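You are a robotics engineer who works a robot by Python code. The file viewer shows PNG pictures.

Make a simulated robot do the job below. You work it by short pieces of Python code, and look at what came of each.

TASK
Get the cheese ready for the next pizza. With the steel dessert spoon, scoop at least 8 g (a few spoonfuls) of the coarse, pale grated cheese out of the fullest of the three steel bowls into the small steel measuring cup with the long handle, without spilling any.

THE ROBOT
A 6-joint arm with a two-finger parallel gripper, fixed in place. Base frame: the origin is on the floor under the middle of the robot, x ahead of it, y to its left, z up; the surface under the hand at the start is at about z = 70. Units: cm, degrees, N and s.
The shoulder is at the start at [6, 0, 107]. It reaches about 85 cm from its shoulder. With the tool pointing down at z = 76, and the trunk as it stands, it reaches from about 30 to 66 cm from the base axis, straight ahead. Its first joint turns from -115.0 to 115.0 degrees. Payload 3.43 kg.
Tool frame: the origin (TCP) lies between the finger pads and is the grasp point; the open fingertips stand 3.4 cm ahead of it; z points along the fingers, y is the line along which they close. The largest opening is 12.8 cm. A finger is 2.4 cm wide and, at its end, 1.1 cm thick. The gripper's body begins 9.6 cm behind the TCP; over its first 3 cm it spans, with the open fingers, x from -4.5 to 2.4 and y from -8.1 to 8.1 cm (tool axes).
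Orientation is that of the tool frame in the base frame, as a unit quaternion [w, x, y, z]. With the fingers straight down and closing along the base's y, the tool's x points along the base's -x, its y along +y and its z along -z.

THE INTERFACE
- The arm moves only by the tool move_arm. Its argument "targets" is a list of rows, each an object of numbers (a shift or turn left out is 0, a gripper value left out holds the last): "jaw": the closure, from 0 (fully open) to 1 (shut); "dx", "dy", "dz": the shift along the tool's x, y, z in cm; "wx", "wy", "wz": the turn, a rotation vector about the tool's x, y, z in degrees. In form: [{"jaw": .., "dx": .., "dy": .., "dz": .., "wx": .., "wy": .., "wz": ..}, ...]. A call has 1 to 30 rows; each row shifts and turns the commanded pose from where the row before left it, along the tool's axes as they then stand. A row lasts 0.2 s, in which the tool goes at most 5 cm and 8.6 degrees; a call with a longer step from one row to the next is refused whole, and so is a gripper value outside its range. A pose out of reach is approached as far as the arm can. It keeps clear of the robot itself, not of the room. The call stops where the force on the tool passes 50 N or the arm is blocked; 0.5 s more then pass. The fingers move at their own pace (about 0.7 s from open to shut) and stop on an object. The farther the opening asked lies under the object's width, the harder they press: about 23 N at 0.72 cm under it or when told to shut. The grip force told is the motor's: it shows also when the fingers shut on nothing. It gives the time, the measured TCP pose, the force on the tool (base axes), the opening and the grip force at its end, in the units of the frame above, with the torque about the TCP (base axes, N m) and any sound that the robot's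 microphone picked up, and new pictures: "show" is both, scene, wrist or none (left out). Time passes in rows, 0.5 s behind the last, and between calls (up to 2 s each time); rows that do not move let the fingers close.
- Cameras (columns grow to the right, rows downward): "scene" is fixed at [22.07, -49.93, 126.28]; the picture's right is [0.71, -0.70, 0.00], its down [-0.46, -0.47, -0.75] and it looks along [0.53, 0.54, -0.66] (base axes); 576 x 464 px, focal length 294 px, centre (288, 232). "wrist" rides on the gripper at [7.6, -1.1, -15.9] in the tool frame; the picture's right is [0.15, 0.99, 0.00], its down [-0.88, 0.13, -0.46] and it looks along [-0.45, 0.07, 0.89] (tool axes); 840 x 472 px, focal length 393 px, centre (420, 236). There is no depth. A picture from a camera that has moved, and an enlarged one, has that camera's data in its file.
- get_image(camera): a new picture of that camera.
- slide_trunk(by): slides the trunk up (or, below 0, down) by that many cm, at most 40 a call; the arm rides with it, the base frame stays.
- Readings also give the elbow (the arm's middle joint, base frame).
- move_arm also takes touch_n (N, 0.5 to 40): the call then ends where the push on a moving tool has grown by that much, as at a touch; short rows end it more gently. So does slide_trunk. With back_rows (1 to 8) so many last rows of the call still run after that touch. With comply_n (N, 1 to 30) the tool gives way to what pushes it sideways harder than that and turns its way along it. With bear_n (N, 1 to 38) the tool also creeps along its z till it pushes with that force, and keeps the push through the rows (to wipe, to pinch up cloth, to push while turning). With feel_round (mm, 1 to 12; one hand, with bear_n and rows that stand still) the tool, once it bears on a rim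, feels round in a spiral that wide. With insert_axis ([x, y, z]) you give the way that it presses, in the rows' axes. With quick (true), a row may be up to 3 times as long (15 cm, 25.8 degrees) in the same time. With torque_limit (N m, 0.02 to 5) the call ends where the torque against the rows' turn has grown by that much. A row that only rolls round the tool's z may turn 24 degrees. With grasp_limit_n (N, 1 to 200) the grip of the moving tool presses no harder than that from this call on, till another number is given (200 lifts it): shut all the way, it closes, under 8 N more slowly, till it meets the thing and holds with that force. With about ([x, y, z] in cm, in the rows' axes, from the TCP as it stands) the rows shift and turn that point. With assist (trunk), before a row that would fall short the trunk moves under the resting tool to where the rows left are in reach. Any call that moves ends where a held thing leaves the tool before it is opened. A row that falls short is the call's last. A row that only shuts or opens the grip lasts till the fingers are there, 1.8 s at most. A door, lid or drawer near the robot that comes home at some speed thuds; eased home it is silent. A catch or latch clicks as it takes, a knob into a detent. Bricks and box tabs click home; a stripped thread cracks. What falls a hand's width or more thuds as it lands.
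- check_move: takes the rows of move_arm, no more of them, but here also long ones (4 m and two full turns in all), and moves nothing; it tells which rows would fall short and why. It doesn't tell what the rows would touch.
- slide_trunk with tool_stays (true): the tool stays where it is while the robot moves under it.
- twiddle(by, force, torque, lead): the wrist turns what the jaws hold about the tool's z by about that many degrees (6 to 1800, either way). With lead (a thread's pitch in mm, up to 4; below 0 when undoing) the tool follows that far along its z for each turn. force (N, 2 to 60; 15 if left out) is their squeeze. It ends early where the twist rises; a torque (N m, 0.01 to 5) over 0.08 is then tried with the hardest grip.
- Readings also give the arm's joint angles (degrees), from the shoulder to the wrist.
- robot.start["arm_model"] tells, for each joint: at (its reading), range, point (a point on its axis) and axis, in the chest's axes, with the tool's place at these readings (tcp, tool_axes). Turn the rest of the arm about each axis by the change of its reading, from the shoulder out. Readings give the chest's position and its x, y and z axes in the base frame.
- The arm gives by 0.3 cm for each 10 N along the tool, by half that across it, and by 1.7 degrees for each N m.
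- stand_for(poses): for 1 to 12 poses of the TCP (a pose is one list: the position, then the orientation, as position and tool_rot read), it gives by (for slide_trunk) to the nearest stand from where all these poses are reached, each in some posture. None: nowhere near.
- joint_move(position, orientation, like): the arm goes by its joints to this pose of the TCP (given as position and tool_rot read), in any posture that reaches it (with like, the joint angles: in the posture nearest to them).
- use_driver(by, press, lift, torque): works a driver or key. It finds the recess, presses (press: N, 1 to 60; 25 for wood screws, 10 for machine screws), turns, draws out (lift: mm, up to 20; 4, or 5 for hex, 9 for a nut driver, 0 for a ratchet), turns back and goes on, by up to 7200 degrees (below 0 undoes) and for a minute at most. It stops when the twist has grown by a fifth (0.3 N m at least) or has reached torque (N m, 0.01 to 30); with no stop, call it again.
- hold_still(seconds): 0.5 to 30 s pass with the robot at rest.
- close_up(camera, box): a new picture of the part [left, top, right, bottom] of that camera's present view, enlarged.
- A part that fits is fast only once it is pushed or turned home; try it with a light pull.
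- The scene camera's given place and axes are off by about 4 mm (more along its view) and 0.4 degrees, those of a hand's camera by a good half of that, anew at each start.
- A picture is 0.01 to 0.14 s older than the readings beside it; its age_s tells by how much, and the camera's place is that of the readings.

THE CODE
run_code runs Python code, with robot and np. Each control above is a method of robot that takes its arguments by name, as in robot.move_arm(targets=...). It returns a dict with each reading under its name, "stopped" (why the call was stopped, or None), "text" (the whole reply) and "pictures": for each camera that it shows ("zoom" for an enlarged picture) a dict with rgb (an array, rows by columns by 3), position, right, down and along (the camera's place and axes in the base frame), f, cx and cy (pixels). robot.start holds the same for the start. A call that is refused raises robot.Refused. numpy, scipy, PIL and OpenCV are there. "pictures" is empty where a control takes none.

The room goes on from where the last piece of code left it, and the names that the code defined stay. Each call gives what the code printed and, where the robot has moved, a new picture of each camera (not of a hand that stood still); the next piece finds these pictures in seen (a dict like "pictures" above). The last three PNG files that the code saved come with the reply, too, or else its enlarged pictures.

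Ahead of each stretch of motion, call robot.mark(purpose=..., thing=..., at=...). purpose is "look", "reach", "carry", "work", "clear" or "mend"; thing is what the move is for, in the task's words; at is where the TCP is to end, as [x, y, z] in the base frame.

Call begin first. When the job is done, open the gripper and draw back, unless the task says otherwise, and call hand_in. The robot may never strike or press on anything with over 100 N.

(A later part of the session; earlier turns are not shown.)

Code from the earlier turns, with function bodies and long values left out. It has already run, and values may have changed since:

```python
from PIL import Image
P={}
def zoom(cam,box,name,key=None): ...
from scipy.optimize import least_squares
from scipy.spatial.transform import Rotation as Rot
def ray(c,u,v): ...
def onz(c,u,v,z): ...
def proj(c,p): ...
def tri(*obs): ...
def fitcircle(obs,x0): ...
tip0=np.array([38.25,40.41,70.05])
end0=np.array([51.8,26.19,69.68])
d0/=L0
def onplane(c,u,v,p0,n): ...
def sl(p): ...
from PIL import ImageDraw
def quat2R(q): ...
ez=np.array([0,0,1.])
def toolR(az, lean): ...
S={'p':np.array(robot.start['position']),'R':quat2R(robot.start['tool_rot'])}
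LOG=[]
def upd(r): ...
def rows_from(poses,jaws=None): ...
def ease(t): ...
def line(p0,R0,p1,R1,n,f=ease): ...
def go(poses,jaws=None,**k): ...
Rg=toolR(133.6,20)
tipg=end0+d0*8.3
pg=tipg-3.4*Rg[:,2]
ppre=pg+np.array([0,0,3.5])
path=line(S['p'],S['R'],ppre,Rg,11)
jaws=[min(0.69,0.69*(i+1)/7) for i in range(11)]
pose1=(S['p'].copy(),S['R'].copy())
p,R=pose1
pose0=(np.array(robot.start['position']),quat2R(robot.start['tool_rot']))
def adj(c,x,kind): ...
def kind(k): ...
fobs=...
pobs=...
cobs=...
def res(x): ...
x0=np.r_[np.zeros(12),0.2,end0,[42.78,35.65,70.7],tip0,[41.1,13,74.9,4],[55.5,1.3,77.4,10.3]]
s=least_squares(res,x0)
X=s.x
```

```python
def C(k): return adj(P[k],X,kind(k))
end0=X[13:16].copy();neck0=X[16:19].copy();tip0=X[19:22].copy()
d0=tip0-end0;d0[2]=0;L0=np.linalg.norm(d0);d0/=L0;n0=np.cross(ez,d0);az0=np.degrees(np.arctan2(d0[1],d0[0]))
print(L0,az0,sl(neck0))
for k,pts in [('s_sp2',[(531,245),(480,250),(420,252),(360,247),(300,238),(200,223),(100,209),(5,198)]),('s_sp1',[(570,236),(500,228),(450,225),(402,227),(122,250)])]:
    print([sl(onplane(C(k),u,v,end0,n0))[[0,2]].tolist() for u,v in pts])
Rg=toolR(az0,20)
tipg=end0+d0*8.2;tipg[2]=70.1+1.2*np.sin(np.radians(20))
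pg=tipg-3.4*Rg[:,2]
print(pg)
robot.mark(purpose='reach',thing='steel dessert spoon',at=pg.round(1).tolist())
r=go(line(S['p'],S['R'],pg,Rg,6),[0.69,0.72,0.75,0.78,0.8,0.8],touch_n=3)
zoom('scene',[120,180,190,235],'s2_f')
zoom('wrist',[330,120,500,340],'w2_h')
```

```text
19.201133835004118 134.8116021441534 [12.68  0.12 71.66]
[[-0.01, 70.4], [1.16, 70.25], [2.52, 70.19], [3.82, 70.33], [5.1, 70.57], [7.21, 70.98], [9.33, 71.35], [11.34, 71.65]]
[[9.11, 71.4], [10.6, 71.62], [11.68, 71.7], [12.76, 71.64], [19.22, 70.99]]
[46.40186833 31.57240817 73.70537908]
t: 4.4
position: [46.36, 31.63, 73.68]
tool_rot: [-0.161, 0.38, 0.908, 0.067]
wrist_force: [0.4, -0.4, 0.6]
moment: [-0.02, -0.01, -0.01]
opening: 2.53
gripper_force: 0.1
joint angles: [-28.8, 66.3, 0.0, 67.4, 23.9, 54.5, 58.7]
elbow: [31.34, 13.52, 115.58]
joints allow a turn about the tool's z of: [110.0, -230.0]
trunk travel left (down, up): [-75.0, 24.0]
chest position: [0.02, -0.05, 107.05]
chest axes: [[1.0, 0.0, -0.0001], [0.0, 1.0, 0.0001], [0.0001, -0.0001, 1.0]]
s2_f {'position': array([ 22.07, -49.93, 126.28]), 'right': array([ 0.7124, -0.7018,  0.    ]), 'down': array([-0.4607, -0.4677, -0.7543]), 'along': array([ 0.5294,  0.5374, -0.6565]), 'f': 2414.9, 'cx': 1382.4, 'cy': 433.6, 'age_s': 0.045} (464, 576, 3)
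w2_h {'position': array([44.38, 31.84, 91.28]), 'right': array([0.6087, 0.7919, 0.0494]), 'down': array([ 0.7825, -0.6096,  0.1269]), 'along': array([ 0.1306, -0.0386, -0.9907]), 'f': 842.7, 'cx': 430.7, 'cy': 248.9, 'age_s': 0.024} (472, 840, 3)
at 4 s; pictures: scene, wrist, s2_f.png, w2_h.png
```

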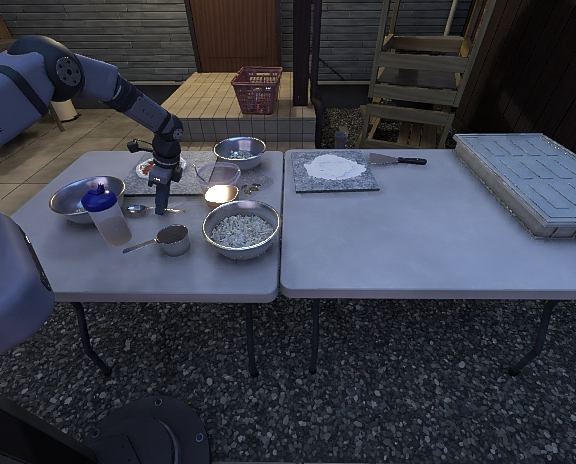

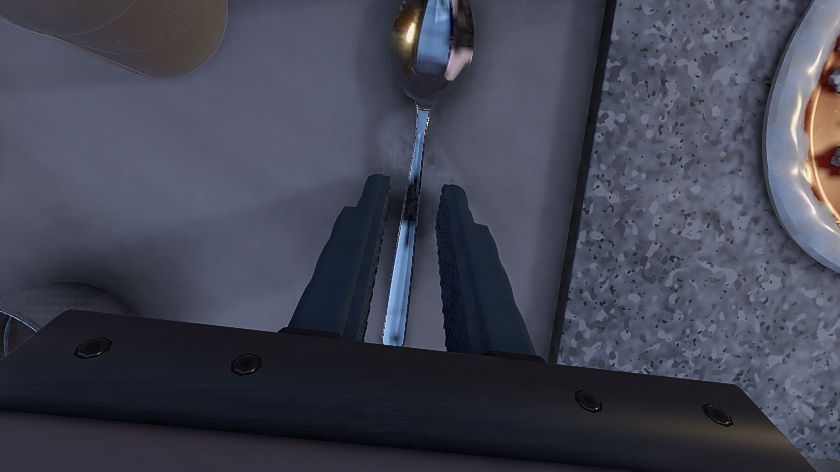

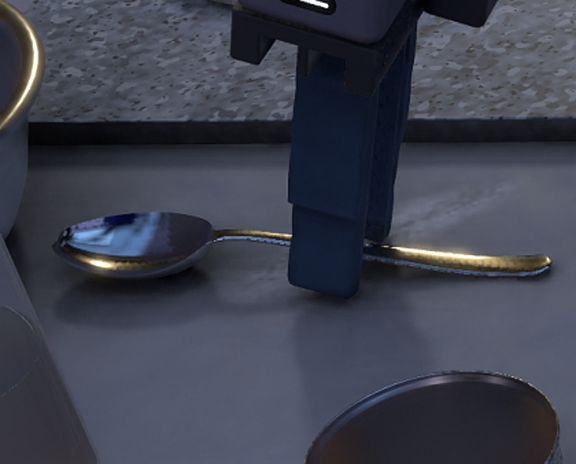

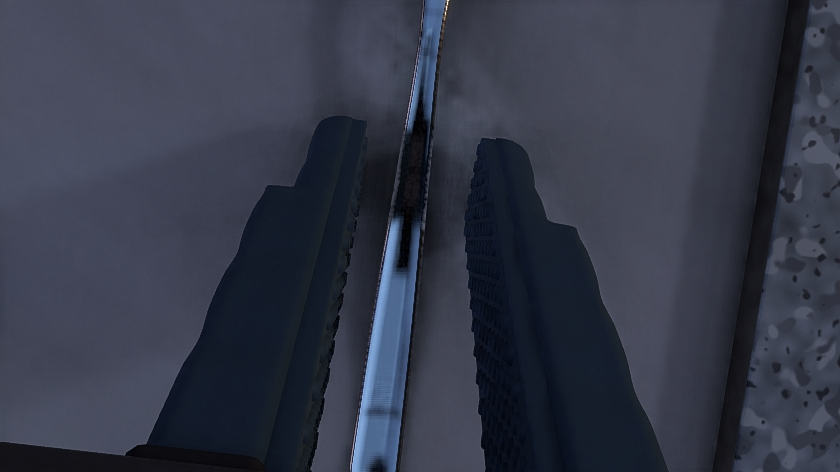

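```python
P['w2']=seen['wrist'];pose2=(S['p'].copy(),S['R'].copy())
r=robot.move_arm(targets=[{'jaw':1.0}]);upd(r);print(r['text'])
pose_grasp=(S['p'].copy(),S['R'].copy())
z=zoom('scene',[120,180,190,235],'s3_f')
```

```text
t: 5.0
position: [46.34, 31.66, 73.69]
tool_rot: [-0.161, 0.38, 0.908, 0.067]
wrist_force: [0.2, -0.5, 0.6]
mean force: [-0.22, -0.17, 0.24]
moment: [-0.01, 0.04, -0.01]
opening: 0.79
gripper_force: 22.4
joint angles: [-28.8, 66.3, 0.0, 67.4, 24.0, 54.5, 58.7]
elbow: [31.34, 13.52, 115.58]
joints allow a turn about the tool's z of: [110.0, -230.0]
trunk travel left (down, up): [-75.0, 24.0]
chest position: [0.01, -0.04, 107.05]
chest axes: [[1.0, 0.0, 0.0], [0.0, 1.0, 0.0], [0.0, 0.0, 1.0]]
s3_f {'position': array([ 22.07, -49.93, 126.28]), 'right': array([ 0.7124, -0.7018,  0.    ]), 'down': array([-0.4607, -0.4677, -0.7543]), 'along': array([ 0.5294,  0.5374, -0.6565]), 'f': 2414.9, 'cx': 1382.4, 'cy': 433.6, 'age_s': 0.044} (464, 576, 3)
at 5 s; pictures: scene, wrist, s3_f.png
```

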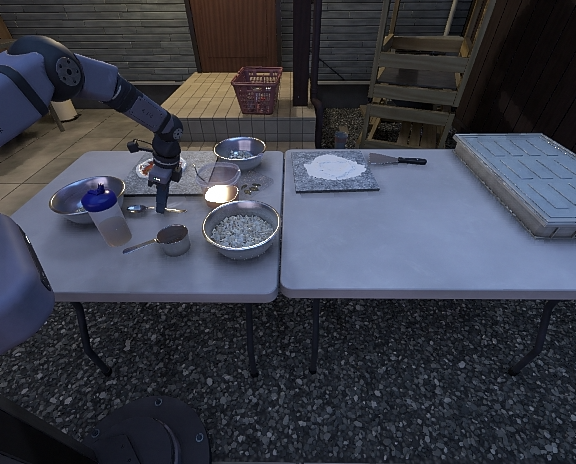

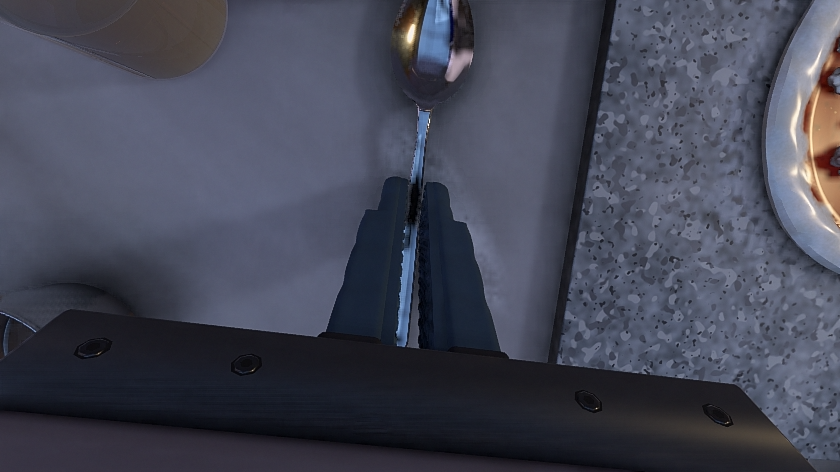

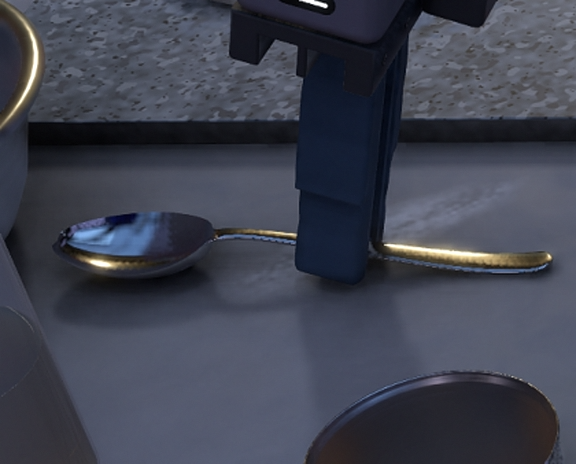

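```python
from scipy.interpolate import PchipInterpolator, CubicSpline
pG,RG=pose_grasp
def spt(s,z,n=0): 
    q=end0+d0*s+n0*n;q[2]=z;v=RG.T@(q-pG);v[1]=-n if abs(n)>0 else 0;return v
TIP=spt(19.2,71.0);NECK=spt(12.7,71.65);CEN=spt(15.95,71.33)
UNDER=[spt(s,z) for s,z in [(0,70.15),(1.2,70.0),(2.5,69.95),(3.8,70.08),(5.1,70.3),(7.2,70.7),(9.3,71.1),(11.3,71.4),(13.5,70.7),(14.7,70.15),(16,69.95),(17.3,70.05),(18.4,70.45),(19.2,70.95)]]
UNDER+=[np.array([x,y,3.4]) for x in(-1.2,1.2) for y in (-1.5,1.5)]+[spt(15.7,71.33,2.1),spt(15.7,71.33,-2.1)]
UNDER=np.array(UNDER)
print(TIP,NECK,CEN)
PH0=np.degrees(np.arctan2(0.65,6.5))+20
def pose_sp(pt,az,phi,ref=None,roll=0):
    ref=TIP if ref is None else ref
    R=toolR(az,PH0-phi)
    if roll:
        ax=(TIP-NECK)/np.linalg.norm(TIP-NECK);R=R@Rot.from_rotvec(np.radians(roll)*ax).as_matrix()
    return np.asarray(pt,float)-R@ref,R
def spline(ts,W,ref=None,dt=0.2):
    W=np.array(W,float);W=np.vstack([W]);ts=np.array(ts,float)
    f=PchipInterpolator(np.r_[ts[0]-1,ts,ts[-1]+1],np.vstack([W[:1],W,W[-1:]]),axis=0)
    return [pose_sp(w[:3],w[3],w[4],ref) for w in f(np.arange(ts[0]+dt,ts[-1]+1e-6,dt))]
def now(ref=None):
    ref=TIP if ref is None else ref
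    R=S['R'];az=np.degrees(np.arctan2(R[0,1],-R[1,1]))
    az=np.degrees(np.arctan2(-R[0,1],R[1,1]))+180
    a=np.radians(az);d=np.array([np.cos(a),np.sin(a),0])
    lean=np.degrees(np.arctan2(R[:,2]@d,-R[2,2]))
    return list(S['p']+R@ref)+[az,PH0-lean]
BC=X[26:28].copy();BZ=77.4;CC=X[22:24].copy();CZ=75.2
prof=np.array([[0,70.2],[5.3,70.2],[6.6,70.7],[7.6,71.7],[8.4,73.0],[9.2,75.3],[9.8,77.4],[10.45,77.4]])
def dense(U):
    A=U[:14];out=[A[i]+(A[i+1]-A[i])*t for i in range(13) for t in (0,.25,.5,.75)]
    return np.vstack([out,U[13:]])
UD=dense(UNDER)
pd_=np.array([prof[i]+(prof[i+1]-prof[i])*t for i in range(len(prof)-1) for t in np.linspace(0,1,15)])
def clear(pose):
    p,R=pose;Q=p+UD@R.T
    r=np.linalg.norm(Q[:,:2]-BC,axis=1)
    D=np.hypot(r[:,None]-pd_[:,0],Q[:,2:3]-pd_[:,1]).min(1)
    sg=np.where((r<10.45)&(Q[:,2]<np.interp(r,prof[:,0],prof[:,1])),-1,1)
    db=(D*sg)
    r=np.linalg.norm(Q[:,:2]-CC,axis=1)
    dc=np.hypot(r-3.9,np.maximum(Q[:,2]-CZ,0))
    return round(float(db.min()),2),int(db.argmin()),round(float(dc.min()),2),round(float(Q[:,2].min()),2)
def report(path):
    pp,RR=S['p'],S['R']
    for p,R in path:
        print((p+R@TIP).round(1),p.round(1),round(float(np.linalg.norm(p-pp)),2),round(float(np.degrees(Rot.from_matrix(RR.T@R).magnitude())),1),clear((p,R)));pp,RR=p,R
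w0=now();print(w0)
path=spline([0,0.8,1.6,2.6,3.4,4.2],[w0,[38.3,39.8,76.5,az0,7],[42,34,82,125,14],[51,14,82,101,32],[55,2,80.5,91,45],[BC[0],BC[1]-2.8,76.5,90,48]])
report(path)
print(robot.check_move(targets=rows_from(path))['text'])
```

```text
[10.39897657  0.          6.66843284] [4.51794928 0.         3.82494943] [7.46018065 0.         5.24199546]
[np.float64(37.874622281617825), np.float64(40.24532217567882), np.float64(70.99995661692255), np.float64(134.58815376682566), np.float64(5.617556092961795)]
[37.9 40.2 71.6] [46.4 31.6 74.3] 0.63 0.1 (15.86, 0, 12.73, 70.56)
[38.  40.1 73.1] [46.5 31.6 75.8] 1.53 0.3 (15.19, 0, 12.74, 72.03)
[38.1 40.  74.9] [46.6 31.5 77.7] 1.9 0.4 (14.51, 0, 12.74, 73.86)
[38.3 39.8 76.5] [46.7 31.3 79.5] 1.76 0.5 (14.03, 0, 12.76, 75.53)
[38.8 39.2 78.1] [47.  30.6 81.3] 2.0 1.4 (13.11, 0, 12.59, 77.22)
[39.6 37.8 79.9] [47.5 29.  83.5] 2.71 2.9 (11.61, 0, 12.26, 79.11)
[40.8 36.  81.4] [48.  26.9 85.4] 2.89 3.8 (10.16, 0, 11.64, 80.66)
[42. 34. 82.] [48.6 24.6 86.4] 2.61 4.0 (8.93, 0, 10.98, 81.34)
[43.5 31.1 82. ] [49.3 21.4 87. ] 3.24 4.9 (7.92, 0, 10.17, 81.44)
[45.4 27.1 82. ] [50.2 17.2 87.7] 4.37 6.3 (7.78, 11, 10.13, 81.57)
[47.5 22.5 82. ] [51.1 12.6 88.4] 4.78 6.8 (7.59, 53, 8.91, 81.71)
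[49.4 17.9 82. ] [52.1  8.2 89.1] 4.55 6.5 (5.83, 39, 8.6, 81.8)
[51. 14. 82.] [52.8  4.6 89.8] 3.75 5.5 (4.59, 45, 9.18, 81.86)
[52.3 10.4 81.9] [53.5  1.4 90.2] 3.26 5.0 (4.51, 52, 10.36, 81.79)
[53.5  6.9 81.5] [54.2 -1.6 90.5] 3.12 5.0 (6.17, 52, 12.21, 81.48)
[54.5  3.9 81. ] [54.8 -4.1 90.5] 2.54 4.1 (8.55, 52, 14.13, 81.0)
[55.   2.  80.5] [55.1 -5.6 90.2] 1.58 2.4 (7.83, 36, 15.35, 80.46)
[55.2  0.9 79.6] [55.2 -6.5 89.4] 1.18 1.2 (6.5, 37, 15.85, 79.53)
[55.3  0.  78.2] [55.3 -7.2 88.2] 1.42 1.0 (5.02, 36, 16.22, 78.19)
[55.4 -0.6 77. ] [55.4 -7.7 87.1] 1.23 0.7 (3.88, 36, 16.52, 76.99)
[55.4 -0.8 76.5] [55.4 -7.9 86.6] 0.53 0.3 (3.45, 36, 16.65, 76.46)
every row is in reach
at 5 s; pictures: scene, wrist
```

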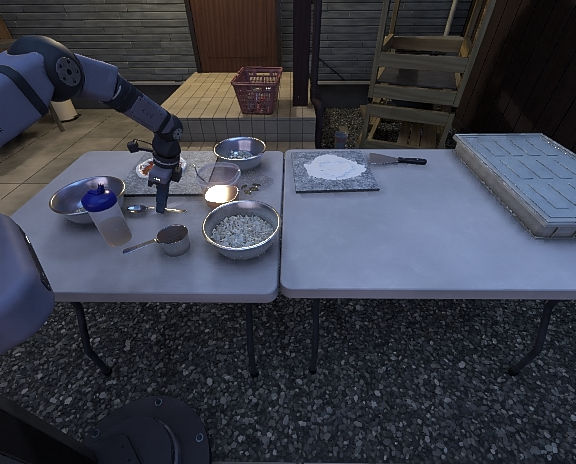

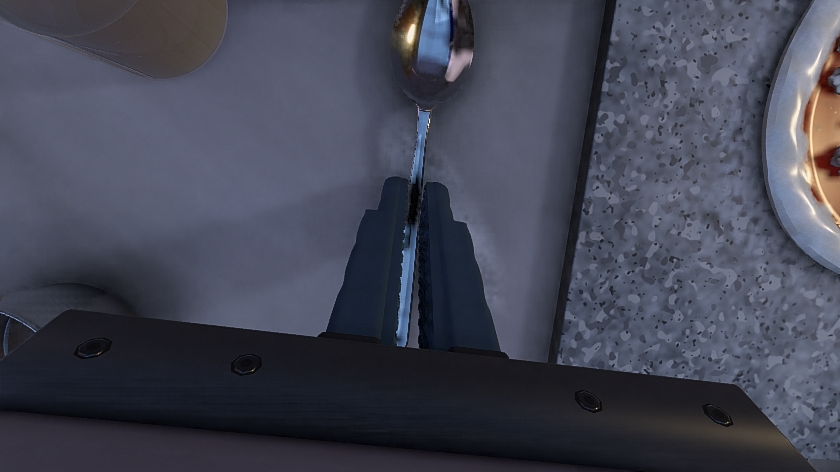

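```python
test=[path[-1],pose_sp([BC[0],BC[1]+5,72],90,28),pose_sp([BC[0],BC[1]+5,80],90,0),pose_sp([CC[0],CC[1],78],90,0,CEN),pose_sp([CC[0],CC[1],76],90,75,CEN)]
print(robot.check_move(targets=rows_from(test))['text'])
robot.mark(purpose='carry',thing='steel dessert spoon to the grated cheese',at=path[-1][0].round(1).tolist())
r=go(path)
zoom('scene',[190,180,300,270],'s4_b')
```

```text
every row is in reach
t: 9.5
position: [55.75, -7.86, 86.58]
tool_rot: [0.136, 0.691, 0.696, -0.137]
wrist_force: [-0.5, 0.3, -0.3]
moment: [0.0, 0.03, 0.03]
opening: 0.79
gripper_force: 23.0
joint angles: [-1.9, 45.1, 0.0, 82.6, -27.0, 56.4, 107.5]
elbow: [29.49, 0.85, 125.32]
joints allow a turn about the tool's z of: [60.0, -280.0]
trunk travel left (down, up): [-75.0, 24.0]
chest position: [0.03, -0.04, 107.05]
chest axes: [[1.0, 0.0, -0.0002], [0.0, 1.0, 0.0], [0.0002, 0.0, 1.0]]
s4_b {'position': array([ 22.07, -49.93, 126.28]), 'right': array([ 0.7124, -0.7018,  0.    ]), 'down': array([-0.4607, -0.4677, -0.7543]), 'along': array([ 0.5294,  0.5374, -0.6565]), 'f': 1513.0, 'cx': 509.7, 'cy': 268.1, 'age_s': 0.049} (464, 576, 3)
at 10 s; pictures: scene, wrist, s4_b.png
```

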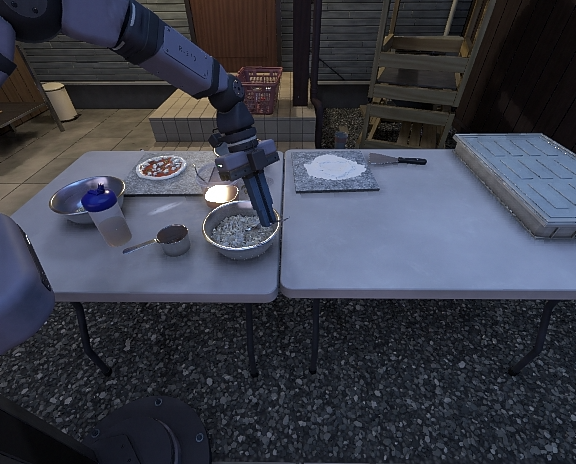

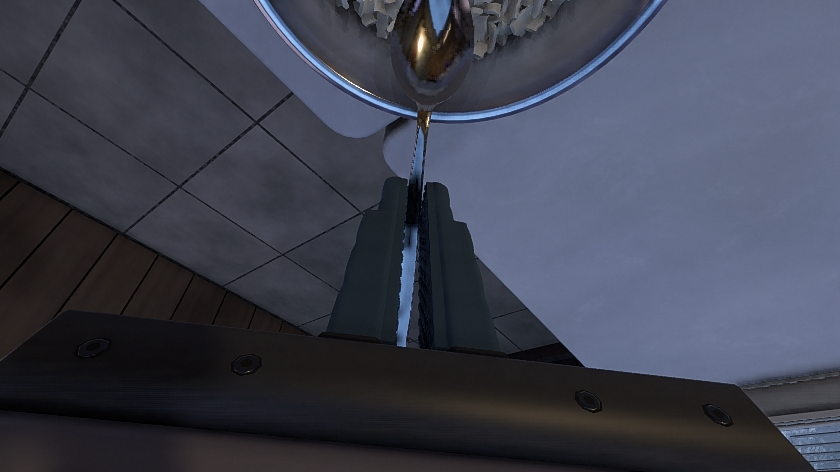

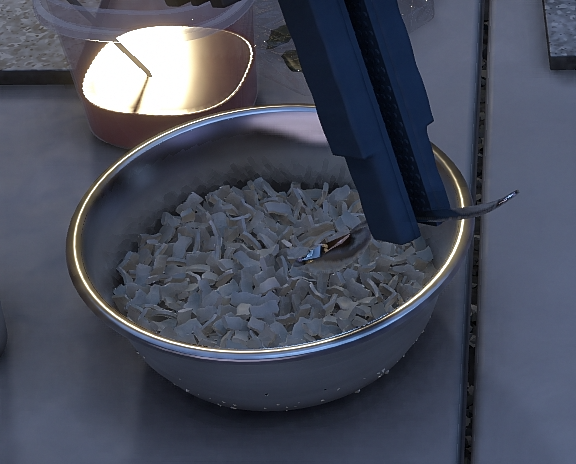

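```python
P['w4']=seen['wrist']
zoom('wrist',[240,0,680,140],'w4_z')
def overlay(k,name,scale=2,spoon=True):
    c=C(k);im=Image.fromarray(c['rgb']);im=im.resize((im.width*scale,im.height*scale),Image.LANCZOS);dr=ImageDraw.Draw(im)
    a=np.linspace(0,2*np.pi,73)
    def pts(Q,col):
        for u,v in proj(c,Q)*scale: dr.ellipse([u-1.5,v-1.5,u+1.5,v+1.5],fill=col)
    pts(np.c_[BC[0]+10.41*np.cos(a),BC[1]+10.41*np.sin(a),0*a+BZ],'red')
    pts(np.c_[CC[0]+3.96*np.cos(a),CC[1]+3.96*np.sin(a),0*a+CZ],'red')
    if spoon:
        e=CEN+np.outer(np.cos(a[::3]),(TIP-NECK)/2)+np.outer(np.sin(a[::3]),[0,2.05,0])
        pts(S['p']+e@S['R'].T,'yellow');pts(S['p']+UNDER[:8]@S['R'].T,'lime')
    im.save(name+'.png')
overlay('w4_z','o1');overlay('s4_b','o2')
print(np.round(now(),2))
```

```text
w4_z {'position': array([54.48,  5.03, 98.31]), 'right': array([ 0.9882,  0.1408, -0.061 ]), 'down': array([ 0.138 , -0.6415,  0.7546]), 'along': array([ 0.0671, -0.7541, -0.6534]), 'f': 749.8, 'cx': 343.6, 'cy': 450.5, 'age_s': 0.028} (472, 840, 3)
[55.67 -0.76 76.47 90.38 47.98]
at 10 s; pictures: w4_z.png, o1.png, o2.png
```

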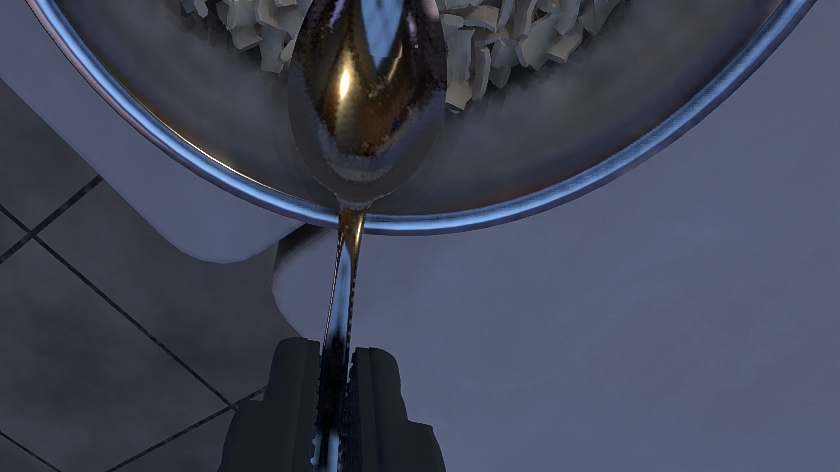

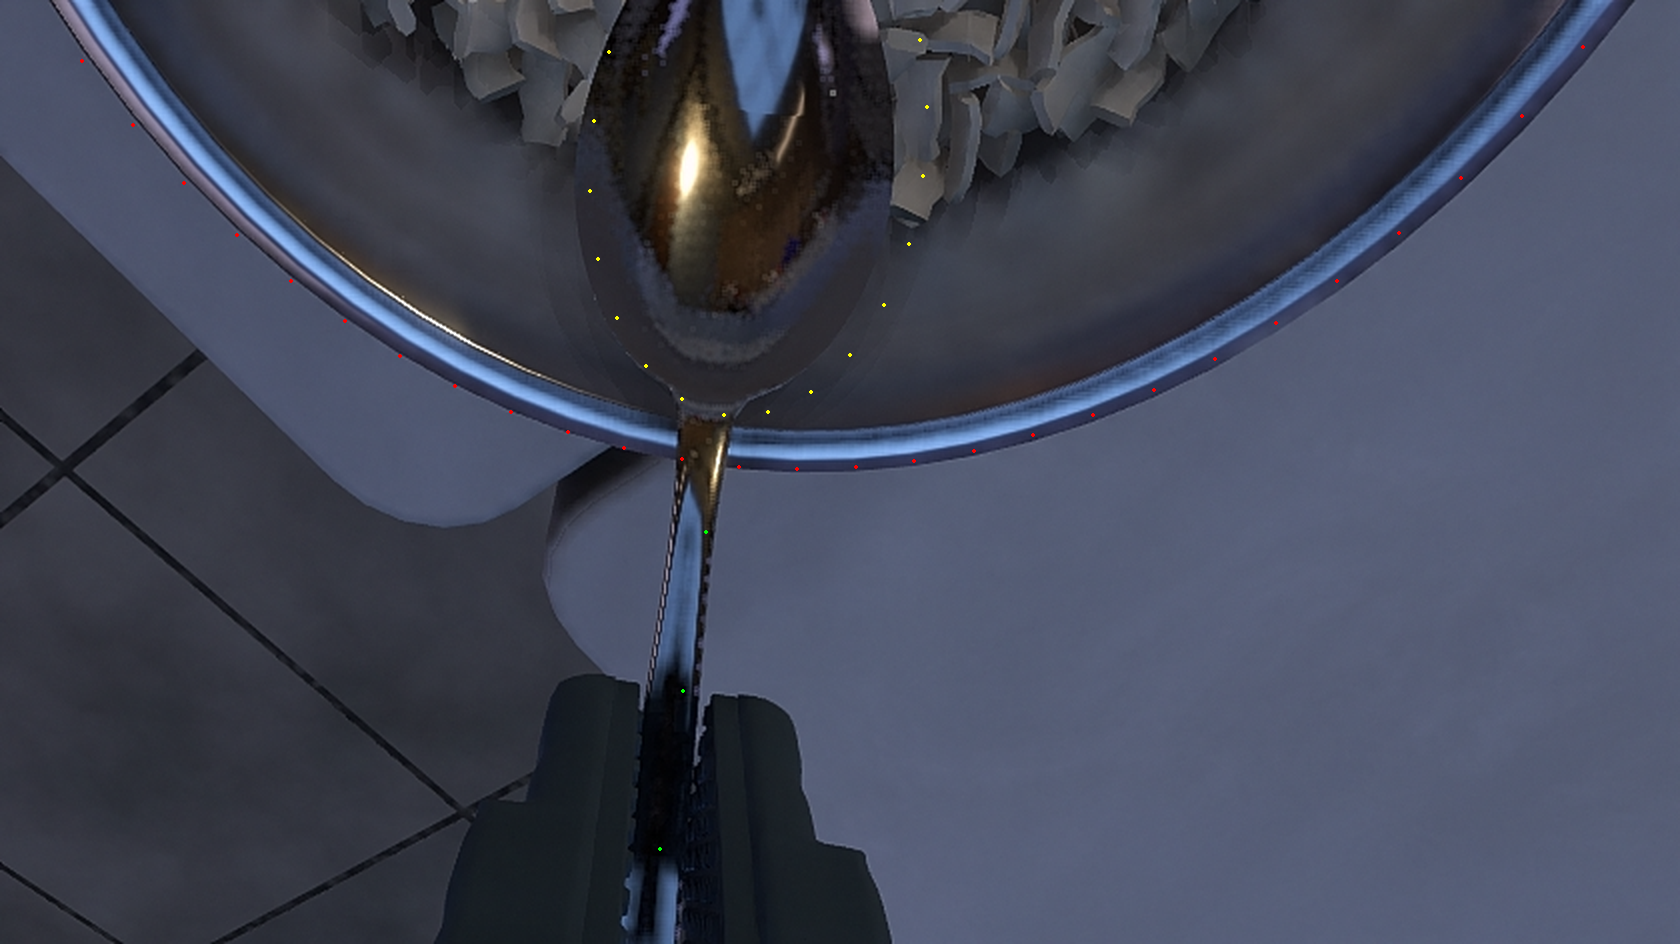

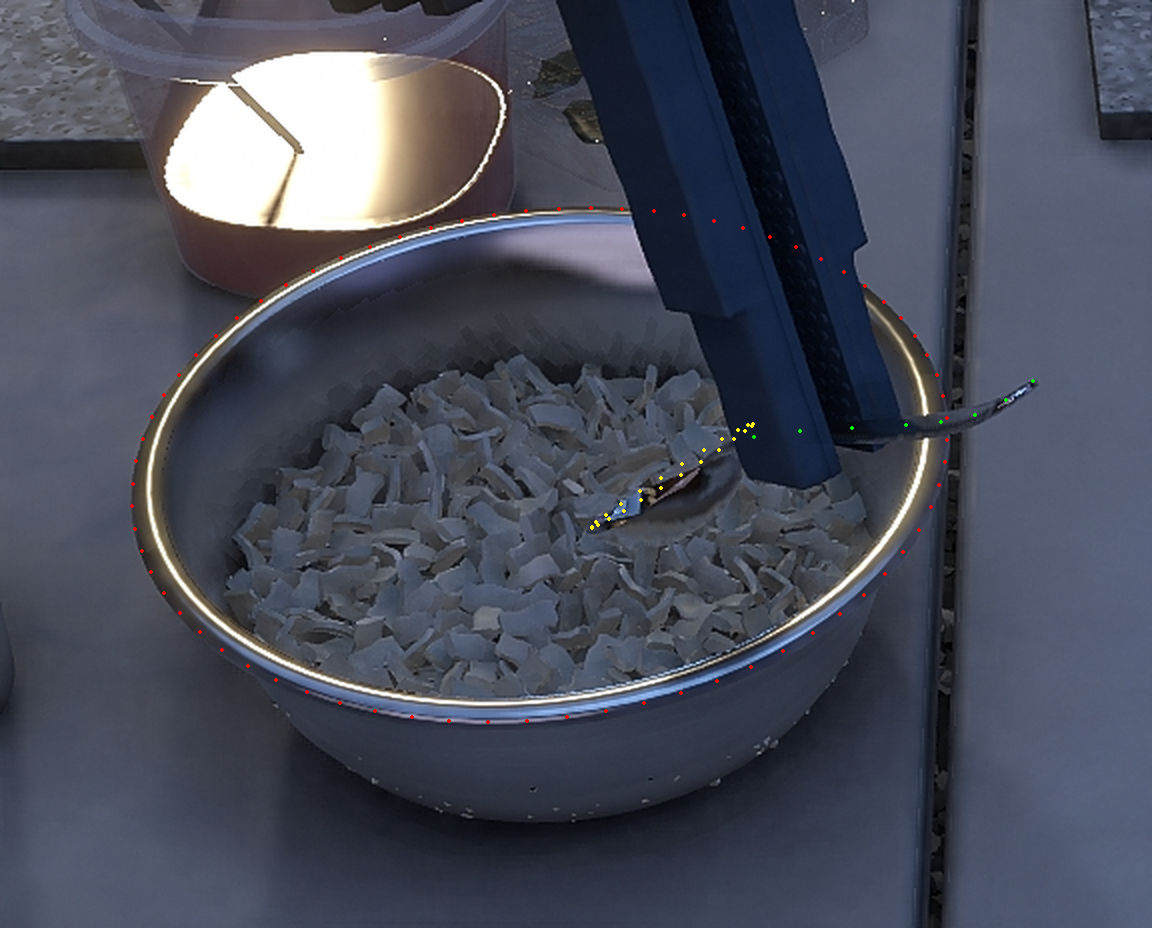

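```python
TIP[1]=-0.3;CEN[1]=-0.24;NECK[1]=-0.18
def W(u,z,phi,lat=0,az=90):
    a=np.radians(az);d=np.array([np.cos(a),np.sin(a)]);n=np.array([d[1],-d[0]])
    return list(BC+u*d+lat*n)+[z,az,phi]
ts=[0,1.2,2.2,3.2,4.2,5.0,6.0,7.0]
Ws=[now(),W(-1,73.8,46),W(0.8,72.1,42),W(3,71.7,36),W(5,72.0,30),W(5.9,73.2,26),W(5.9,76,16),W(5.5,79.3,2)]
path=spline(ts,Ws)
report(path)
```

```text
[55.4 -0.7 76.3] [55.7 -7.8 86.4] 0.17 0.2 (3.47, 36, 16.75, 76.29)
[55.4 -0.5 75.9] [55.7 -7.6 86. ] 0.45 0.2 (3.52, 34, 16.57, 75.91)
[55.4 -0.1 75.4] [55.7 -7.3 85.5] 0.63 0.3 (3.58, 33, 16.34, 75.39)
[55.4  0.3 74.8] [55.7 -7.  84.8] 0.71 0.4 (3.56, 30, 16.09, 74.8)
[55.4  0.6 74.3] [55.7 -6.7 84.2] 0.7 0.5 (3.29, 56, 15.83, 74.23)
[55.4  1.  73.8] [55.7 -6.4 83.7] 0.59 0.5 (2.88, 56, 15.6, 73.76)
[55.4  1.3 73.4] [55.7 -6.2 83.2] 0.53 0.6 (2.58, 56, 15.38, 73.36)
[55.4  1.7 73. ] [55.7 -6.  82.7] 0.55 0.7 (2.34, 56, 15.16, 72.95)
[55.4  2.  72.6] [55.7 -5.8 82.2] 0.54 0.8 (1.93, 54, 14.94, 72.57)
[55.4  2.4 72.3] [55.7 -5.5 81.7] 0.49 0.9 (1.46, 54, 14.71, 72.26)
[55.4  2.8 72.1] [55.7 -5.3 81.4] 0.41 1.0 (1.11, 54, 14.48, 72.06)
[55.4  3.2 72. ] [55.7 -5.1 81.1] 0.37 1.0 (0.93, 54, 14.23, 71.93)
[55.4  3.7 71.9] [55.7 -4.8 80.9] 0.38 1.2 (0.94, 54, 13.98, 71.82)
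[55.4  4.1 71.8] [55.7 -4.5 80.6] 0.38 1.3 (1.13, 54, 13.73, 71.74)
[55.4  4.6 71.7] [55.7 -4.3 80.3] 0.36 1.3 (1.05, 17, 13.49, 71.67)
[55.4  5.  71.7] [55.7 -4.  80.1] 0.33 1.2 (0.87, 16, 13.25, 71.63)
[55.4  5.4 71.7] [55.7 -3.8 79.9] 0.31 1.2 (0.73, 15, 12.99, 71.62)
[55.4  5.9 71.8] [55.7 -3.5 79.8] 0.31 1.2 (0.6, 14, 12.73, 71.65)
[55.4  6.3 71.8] [55.7 -3.3 79.6] 0.29 1.2 (0.48, 13, 12.49, 71.69)
[55.4  6.7 71.9] [55.7 -3.  79.5] 0.25 1.2 (0.35, 12, 12.27, 71.75)
[55.4  7.  72. ] [55.7 -2.9 79.4] 0.2 1.1 (0.24, 11, 12.09, 71.83)
[55.4  7.3 72.2] [55.7 -2.7 79.4] 0.17 1.0 (0.24, 10, 11.93, 71.99)
[55.4  7.6 72.5] [55.7 -2.5 79.6] 0.22 0.9 (0.34, 10, 11.77, 72.26)
[55.4  7.8 72.8] [55.7 -2.4 79.7] 0.21 1.0 (0.48, 9, 11.66, 72.6)
[55.4  7.9 73.2] [55.7 -2.5 79.9] 0.18 1.2 (0.55, 9, 11.63, 72.96)
[55.4  7.9 73.6] [55.7 -2.6 80.1] 0.24 1.5 (0.54, 10, 11.65, 73.36)
[55.4  7.9 74.2] [55.7 -2.8 80.3] 0.28 1.8 (0.54, 10, 11.68, 73.82)
[55.4  7.9 74.8] [55.7 -3.  80.5] 0.29 2.1 (0.55, 10, 11.73, 74.34)
[55.4  7.9 75.4] [55.7 -3.3 80.7] 0.28 2.2 (0.53, 11, 11.8, 74.87)
[55.4  7.9 76. ] [55.7 -3.5 80.8] 0.26 2.3 (0.5, 11, 11.88, 75.41)
[55.4  7.9 76.7] [55.7 -3.7 81. ] 0.31 2.9 (0.42, 11, 12.03, 76.03)
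[55.4  7.8 77.6] [55.7 -4.1 81.1] 0.36 3.7 (0.27, 10, 12.25, 76.76)
[55.4  7.6 78.4] [55.7 -4.4 81.2] 0.32 3.6 (0.1, 10, 12.49, 77.39)
[55.4  7.5 79.1] [55.7 -4.6 81.2] 0.22 2.7 (0.01, 11, 12.7, 77.26)
[55.4  7.5 79.3] [55.7 -4.7 81.2] 0.08 1.1 (-0.04, 11, 12.78, 77.17)
at 10 s; pictures: none, as the robot has not moved
```

```python
ts=[0,1.2,2.2,3.2,4.2,5.0,6.0,7.0]
Ws=[now(),W(-0.8,73.8,47),W(1.0,72.2,43),W(3.2,71.8,38),W(5.1,72.1,32.5),W(6.0,73.3,27.5),W(6.0,76.2,17.5),W(5.5,80.4,2)]
path=spline(ts,Ws)
print([clear(q)[0] for q in path])
robot.mark(purpose='work',thing='scoop grated cheese with the spoon',at=path[-1][0].round(1).tolist())
r=go(path[:23],touch_n=4)
print(np.round(now(),2))
zoom('scene',[190,180,300,270],'s5_b')
zoom('wrist',[300,0,560,146],'w5_z')
```

```text
[3.48, 3.57, 3.69, 3.73, 3.45, 3.13, 2.9, 2.69, 2.18, 1.74, 1.46, 1.36, 1.41, 1.59, 1.58, 1.54, 1.45, 1.36, 1.26, 1.17, 1.06, 1.0, 1.05, 1.09, 1.08, 1.05, 1.04, 1.07, 1.11, 1.13, 1.12, 1.1, 1.05, 1.02, 1.0]
t: 14.8
position: [55.63, -2.34, 80.15]
tool_rot: [0.026, 0.708, 0.705, -0.027]
wrist_force: [-0.9, 1.1, -1.2]
moment: [-0.07, -0.03, -0.01]
opening: 0.79
gripper_force: 22.4
joint angles: [0.5, 50.3, 0.0, 82.8, -5.9, 47.0, 93.8]
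elbow: [31.06, -0.5, 123.25]
joints allow a turn about the tool's z of: [70.0, -260.0]
trunk travel left (down, up): [-75.0, 24.0]
chest position: [0.01, -0.05, 107.05]
chest axes: [[1.0, 0.0, 0.0], [0.0, 1.0, 0.0002], [0.0, -0.0002, 1.0]]
[55.36  7.53 72.72 89.75 30.01]
s5_b {'position': array([ 22.07, -49.93, 126.28]), 'right': array([ 0.7124, -0.7018,  0.    ]), 'down': array([-0.4607, -0.4677, -0.7543]), 'along': array([ 0.5294,  0.5374, -0.6565]), 'f': 1513.0, 'cx': 509.7, 'cy': 268.1, 'age_s': 0.106} (464, 576, 3)
w5_z {'position': array([54.65,  6.5 , 95.46]), 'right': array([ 0.99  ,  0.1405, -0.0083]), 'down': array([ 0.1243, -0.8449,  0.5204]), 'along': array([ 0.066 , -0.5161, -0.854 ]), 'f': 1269.0, 'cx': 387.7, 'cy': 762.5, 'age_s': 0.024} (472, 840, 3)
at 16 s; pictures: scene, wrist, s5_b.png, w5_z.png
```

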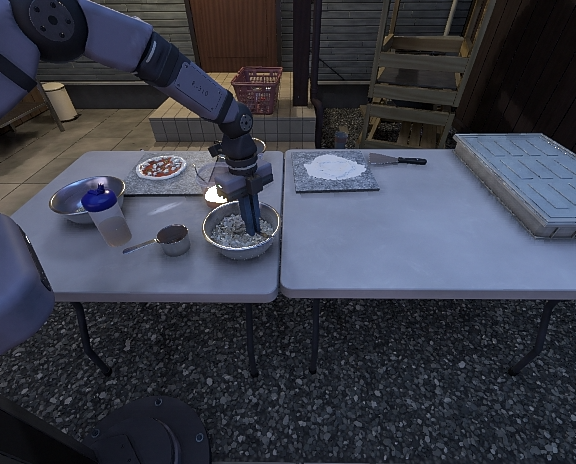

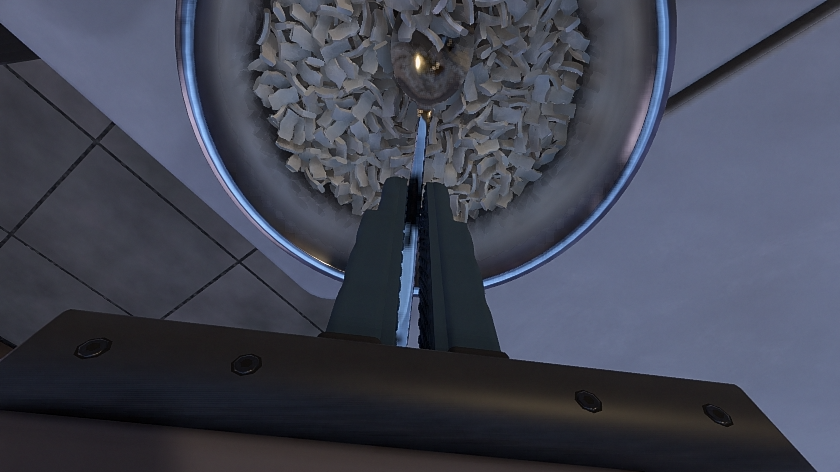

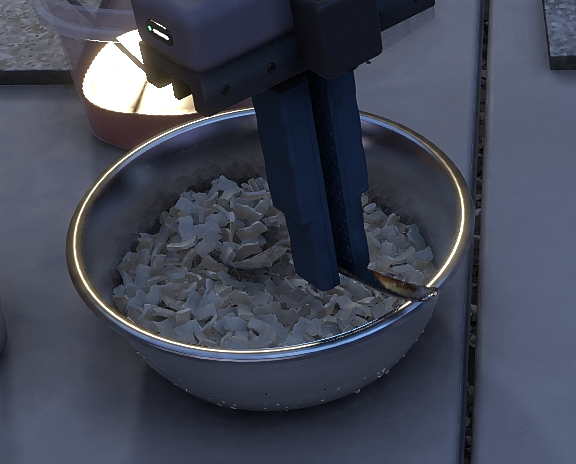

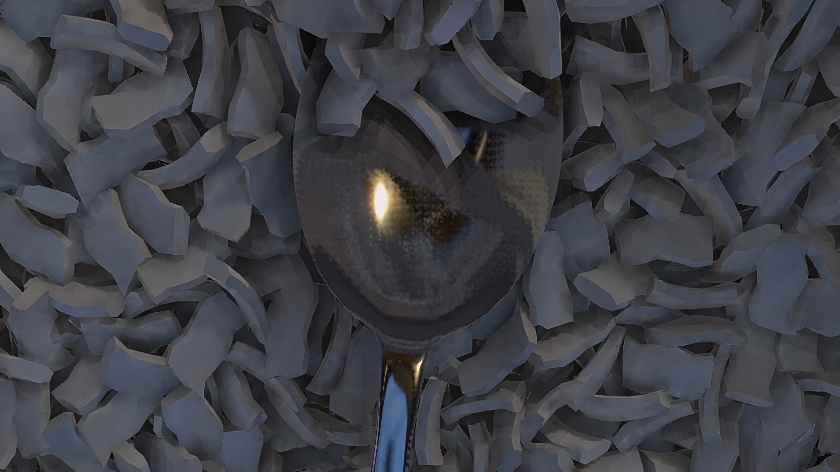

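```python
r=go(path[23:])
print(np.round(now(),2))
def zs(name,pt,half=26):
    u,v=proj(C('s0'),pt);return zoom('scene',[u-half*1.24,v-half,u+half*1.24,v+half],name)
zs('s6_b',S['p']+S['R']@CEN)
zoom('wrist',[300,0,560,146],'w6_z')
```

```text
t: 21.5
position: [55.64, -4.54, 82.08]
tool_rot: [-0.144, 0.69, 0.695, 0.143]
wrist_force: [0.8, 0.6, -0.5]
moment: [0.01, -0.05, 0.03]
opening: 0.79
gripper_force: 23.1
joint angles: [16.3, 54.0, 0.0, 75.2, 26.0, 60.4, 58.6]
elbow: [31.02, -7.45, 121.34]
joints allow a turn about the tool's z of: [110.0, -230.0]
trunk travel left (down, up): [-75.0, 24.0]
chest position: [0.02, -0.05, 107.05]
chest axes: [[1.0, 0.0, -0.0001], [0.0, 1.0, 0.0001], [0.0001, -0.0001, 1.0]]
[55.25  7.65 80.09 90.41  2.3 ]
s6_b {'position': array([ 22.07, -49.93, 126.28]), 'right': array([ 0.7124, -0.7018,  0.    ]), 'down': array([-0.4607, -0.4677, -0.7543]), 'along': array([ 0.5294,  0.5374, -0.6565]), 'f': 2618.7, 'cx': 760.5, 'cy': 424.7, 'age_s': 0.06} (464, 576, 3)
w6_z {'position': array([54.57, -3.96, 99.84]), 'right': array([0.9886, 0.1379, 0.0607]), 'down': array([ 0.1337, -0.9887,  0.0688]), 'along': array([ 0.0695, -0.0599, -0.9958]), 'f': 1269.0, 'cx': 387.7, 'cy': 762.5, 'age_s': 0.04} (472, 840, 3)
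at 22 s; pictures: scene, wrist, s6_b.png, w6_z.png
```

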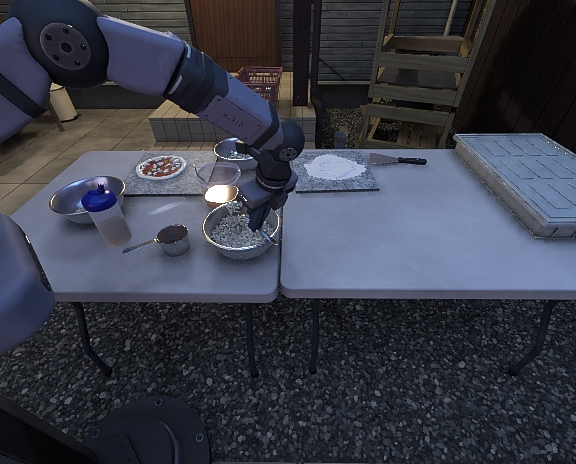

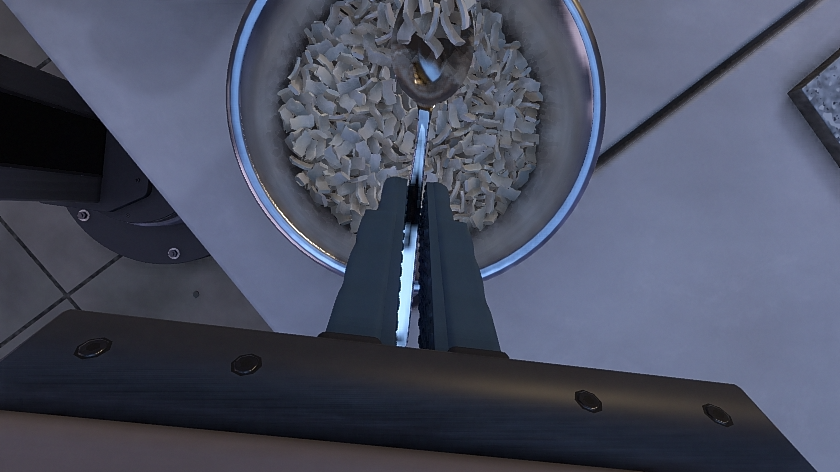

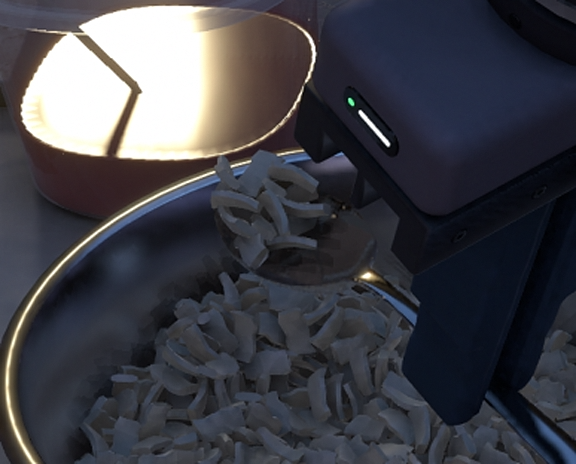

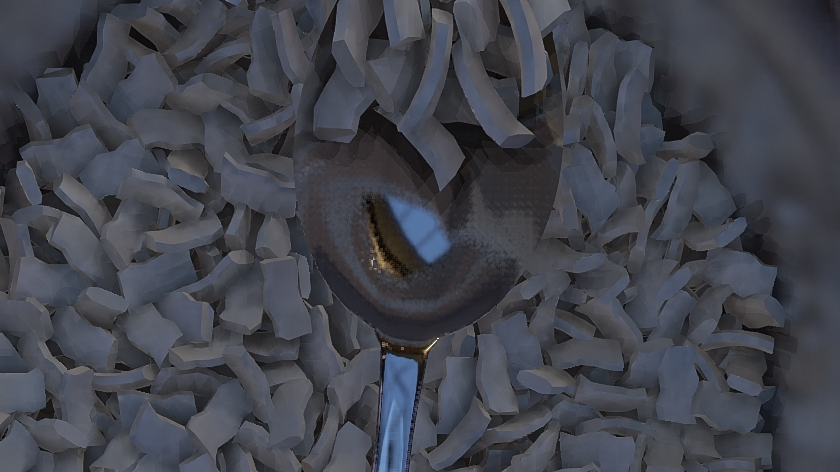

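```python
zs('s6_c',S['p']+S['R']@CEN+np.array([0,1,0.5]),15)
overlay('s6_c','o1')
```

```text
s6_c {'position': array([ 22.07, -49.93, 126.28]), 'right': array([ 0.7124, -0.7018,  0.    ]), 'down': array([-0.4607, -0.4677, -0.7543]), 'along': array([ 0.5294,  0.5374, -0.6565]), 'f': 4539.0, 'cx': 1146.4, 'cy': 615.6, 'age_s': 0.06} (464, 576, 3)
at 22 s; pictures: s6_c.png, o1.png
```

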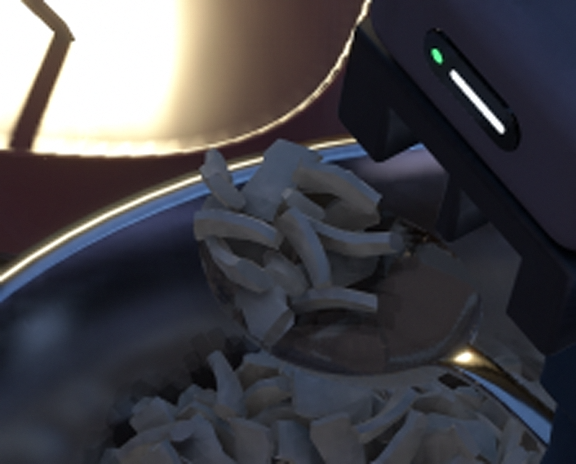

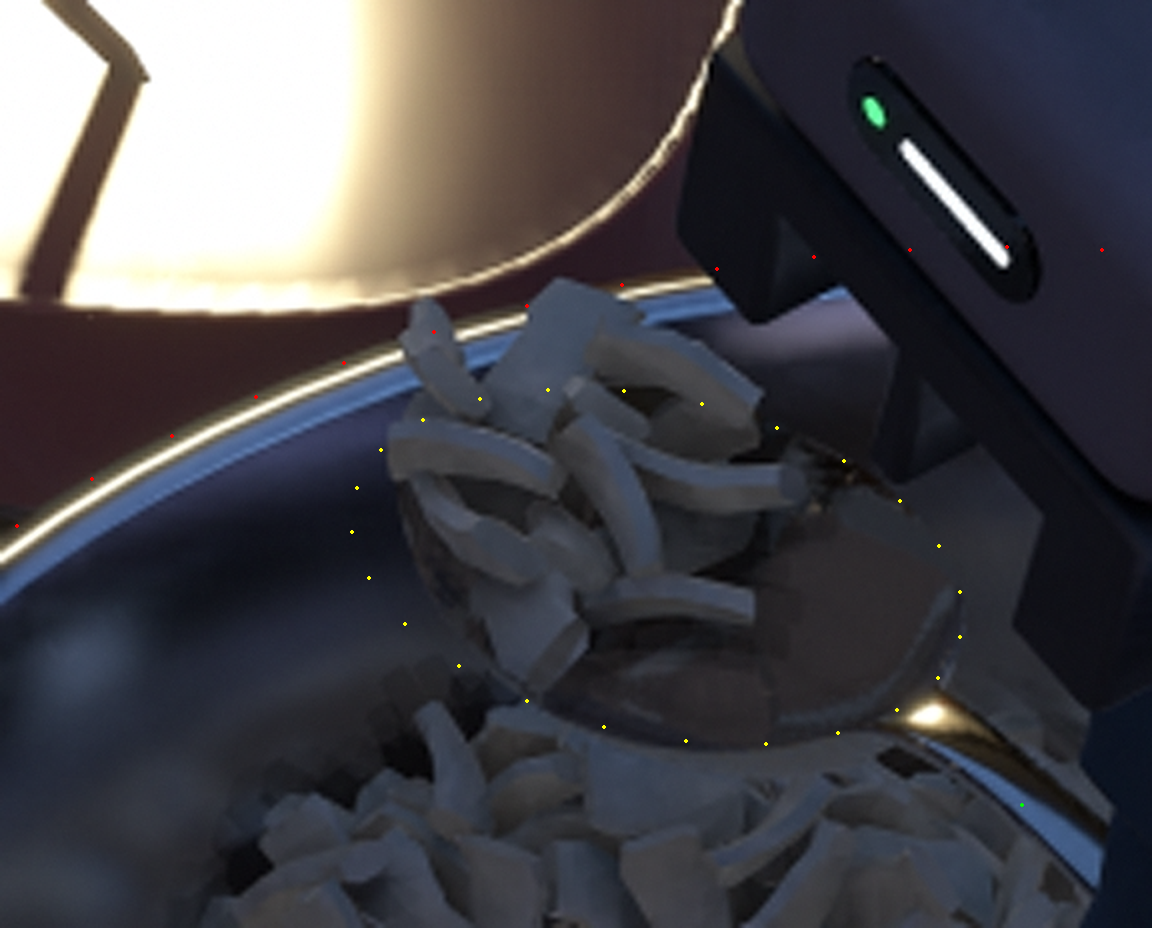

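```python
def WC(u,z,phi,az=90):
    a=np.radians(az);return list(CC+u*np.array([np.cos(a),np.sin(a)]))+[z,az,phi]
def carry_path():
    w=now(CEN)
    return spline([0,1.2,2.2,3.2,4.0,5.2],[w,[w[0]-1.0,w[1]+0.4,82.8,90,-8],[51.0,6.9,83.2,90,-8],[45.6,10.2,82.6,90,-7],[42.4,12.2,80.6,90,-4],WC(-0.8,77.7,3)],CEN)
path=carry_path()
report(path)
ck=robot.check_move(targets=rows_from(path))['text'];print(ck)
```

```text
[55.2  7.7 80.3] [55.6 -4.6 82.1] 0.07 0.8 (0.74, 9, 12.93, 78.03)
[55.1  7.7 80.9] [55.5 -4.6 82.3] 0.18 1.9 (0.73, 9, 13.02, 77.98)
[55.   7.8 81.6] [55.3 -4.6 82.5] 0.25 2.5 (0.69, 8, 13.12, 77.9)
[54.8  7.8 82.3] [55.1 -4.5 82.7] 0.3 2.5 (0.7, 7, 13.23, 77.83)
[54.5  7.9 82.9] [54.8 -4.4 82.9] 0.33 1.9 (0.72, 7, 13.28, 77.82)
[54.3  8.  83.2] [54.6 -4.3 83. ] 0.33 0.8 (0.79, 6, 13.2, 77.9)
[53.9  8.2 83.4] [54.2 -4.1 83.1] 0.46 0.0 (0.89, 5, 12.92, 78.02)
[53.3  8.6 83.5] [53.6 -3.7 83.3] 0.7 0.0 (0.94, 5, 12.44, 78.13)
[52.6  9.1 83.6] [52.9 -3.3 83.3] 0.87 0.0 (0.96, 4, 11.84, 78.22)
[51.8  9.6 83.6] [52.1 -2.7 83.4] 0.97 0.0 (0.98, 3, 11.15, 78.28)
[50.9 10.1 83.6] [51.2 -2.2 83.4] 0.99 0.0 (0.98, 2, 10.42, 78.3)
[50.  10.7 83.6] [50.3 -1.6 83.4] 1.11 0.1 (0.95, 2, 9.62, 78.28)
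[48.9 11.4 83.5] [49.2 -1.  83.3] 1.31 0.1 (0.9, 2, 8.71, 78.23)
[47.7 12.1 83.4] [48.  -0.2 83.2] 1.39 0.2 (0.86, 3, 7.81, 78.16)
[46.6 12.8 83.2] [46.9  0.5 83.1] 1.35 0.3 (0.85, 4, 6.99, 78.07)
[45.5 13.4 83. ] [45.8  1.1 83. ] 1.2 0.3 (0.91, 7, 6.37, 77.96)
[44.6 14.  82.6] [44.9  1.7 82.7] 1.14 0.5 (1.06, 9, 5.79, 77.76)
[43.7 14.6 82.1] [44.   2.3 82.3] 1.17 0.7 (1.39, 54, 5.17, 77.44)
[42.9 15.1 81.4] [43.2  2.8 81.9] 1.04 0.9 (1.0, 54, 4.57, 77.08)
[42.3 15.5 80.8] [42.6  3.1 81.5] 0.76 0.9 (1.08, 54, 4.12, 76.77)
[42.  15.6 80.2] [42.3  3.3 81.1] 0.57 1.1 (1.36, 54, 3.69, 76.53)
[41.6 15.8 79.5] [41.9  3.5 80.7] 0.57 1.5 (1.75, 54, 3.21, 76.29)
[41.3 15.9 78.8] [41.6  3.7 80.3] 0.52 1.6 (2.15, 54, 2.72, 76.06)
[41.  16.  78.1] [41.3  3.8 80. ] 0.43 1.4 (2.5, 54, 2.3, 75.87)
[40.9 16.1 77.7] [41.2  3.9 79.7] 0.29 1.0 (2.75, 54, 2.0, 75.74)
[40.8 16.1 77.5] [41.1  3.9 79.7] 0.11 0.4 (2.84, 54, 1.88, 75.7)
every row is in reach
at 22 s; pictures: scene, wrist
```

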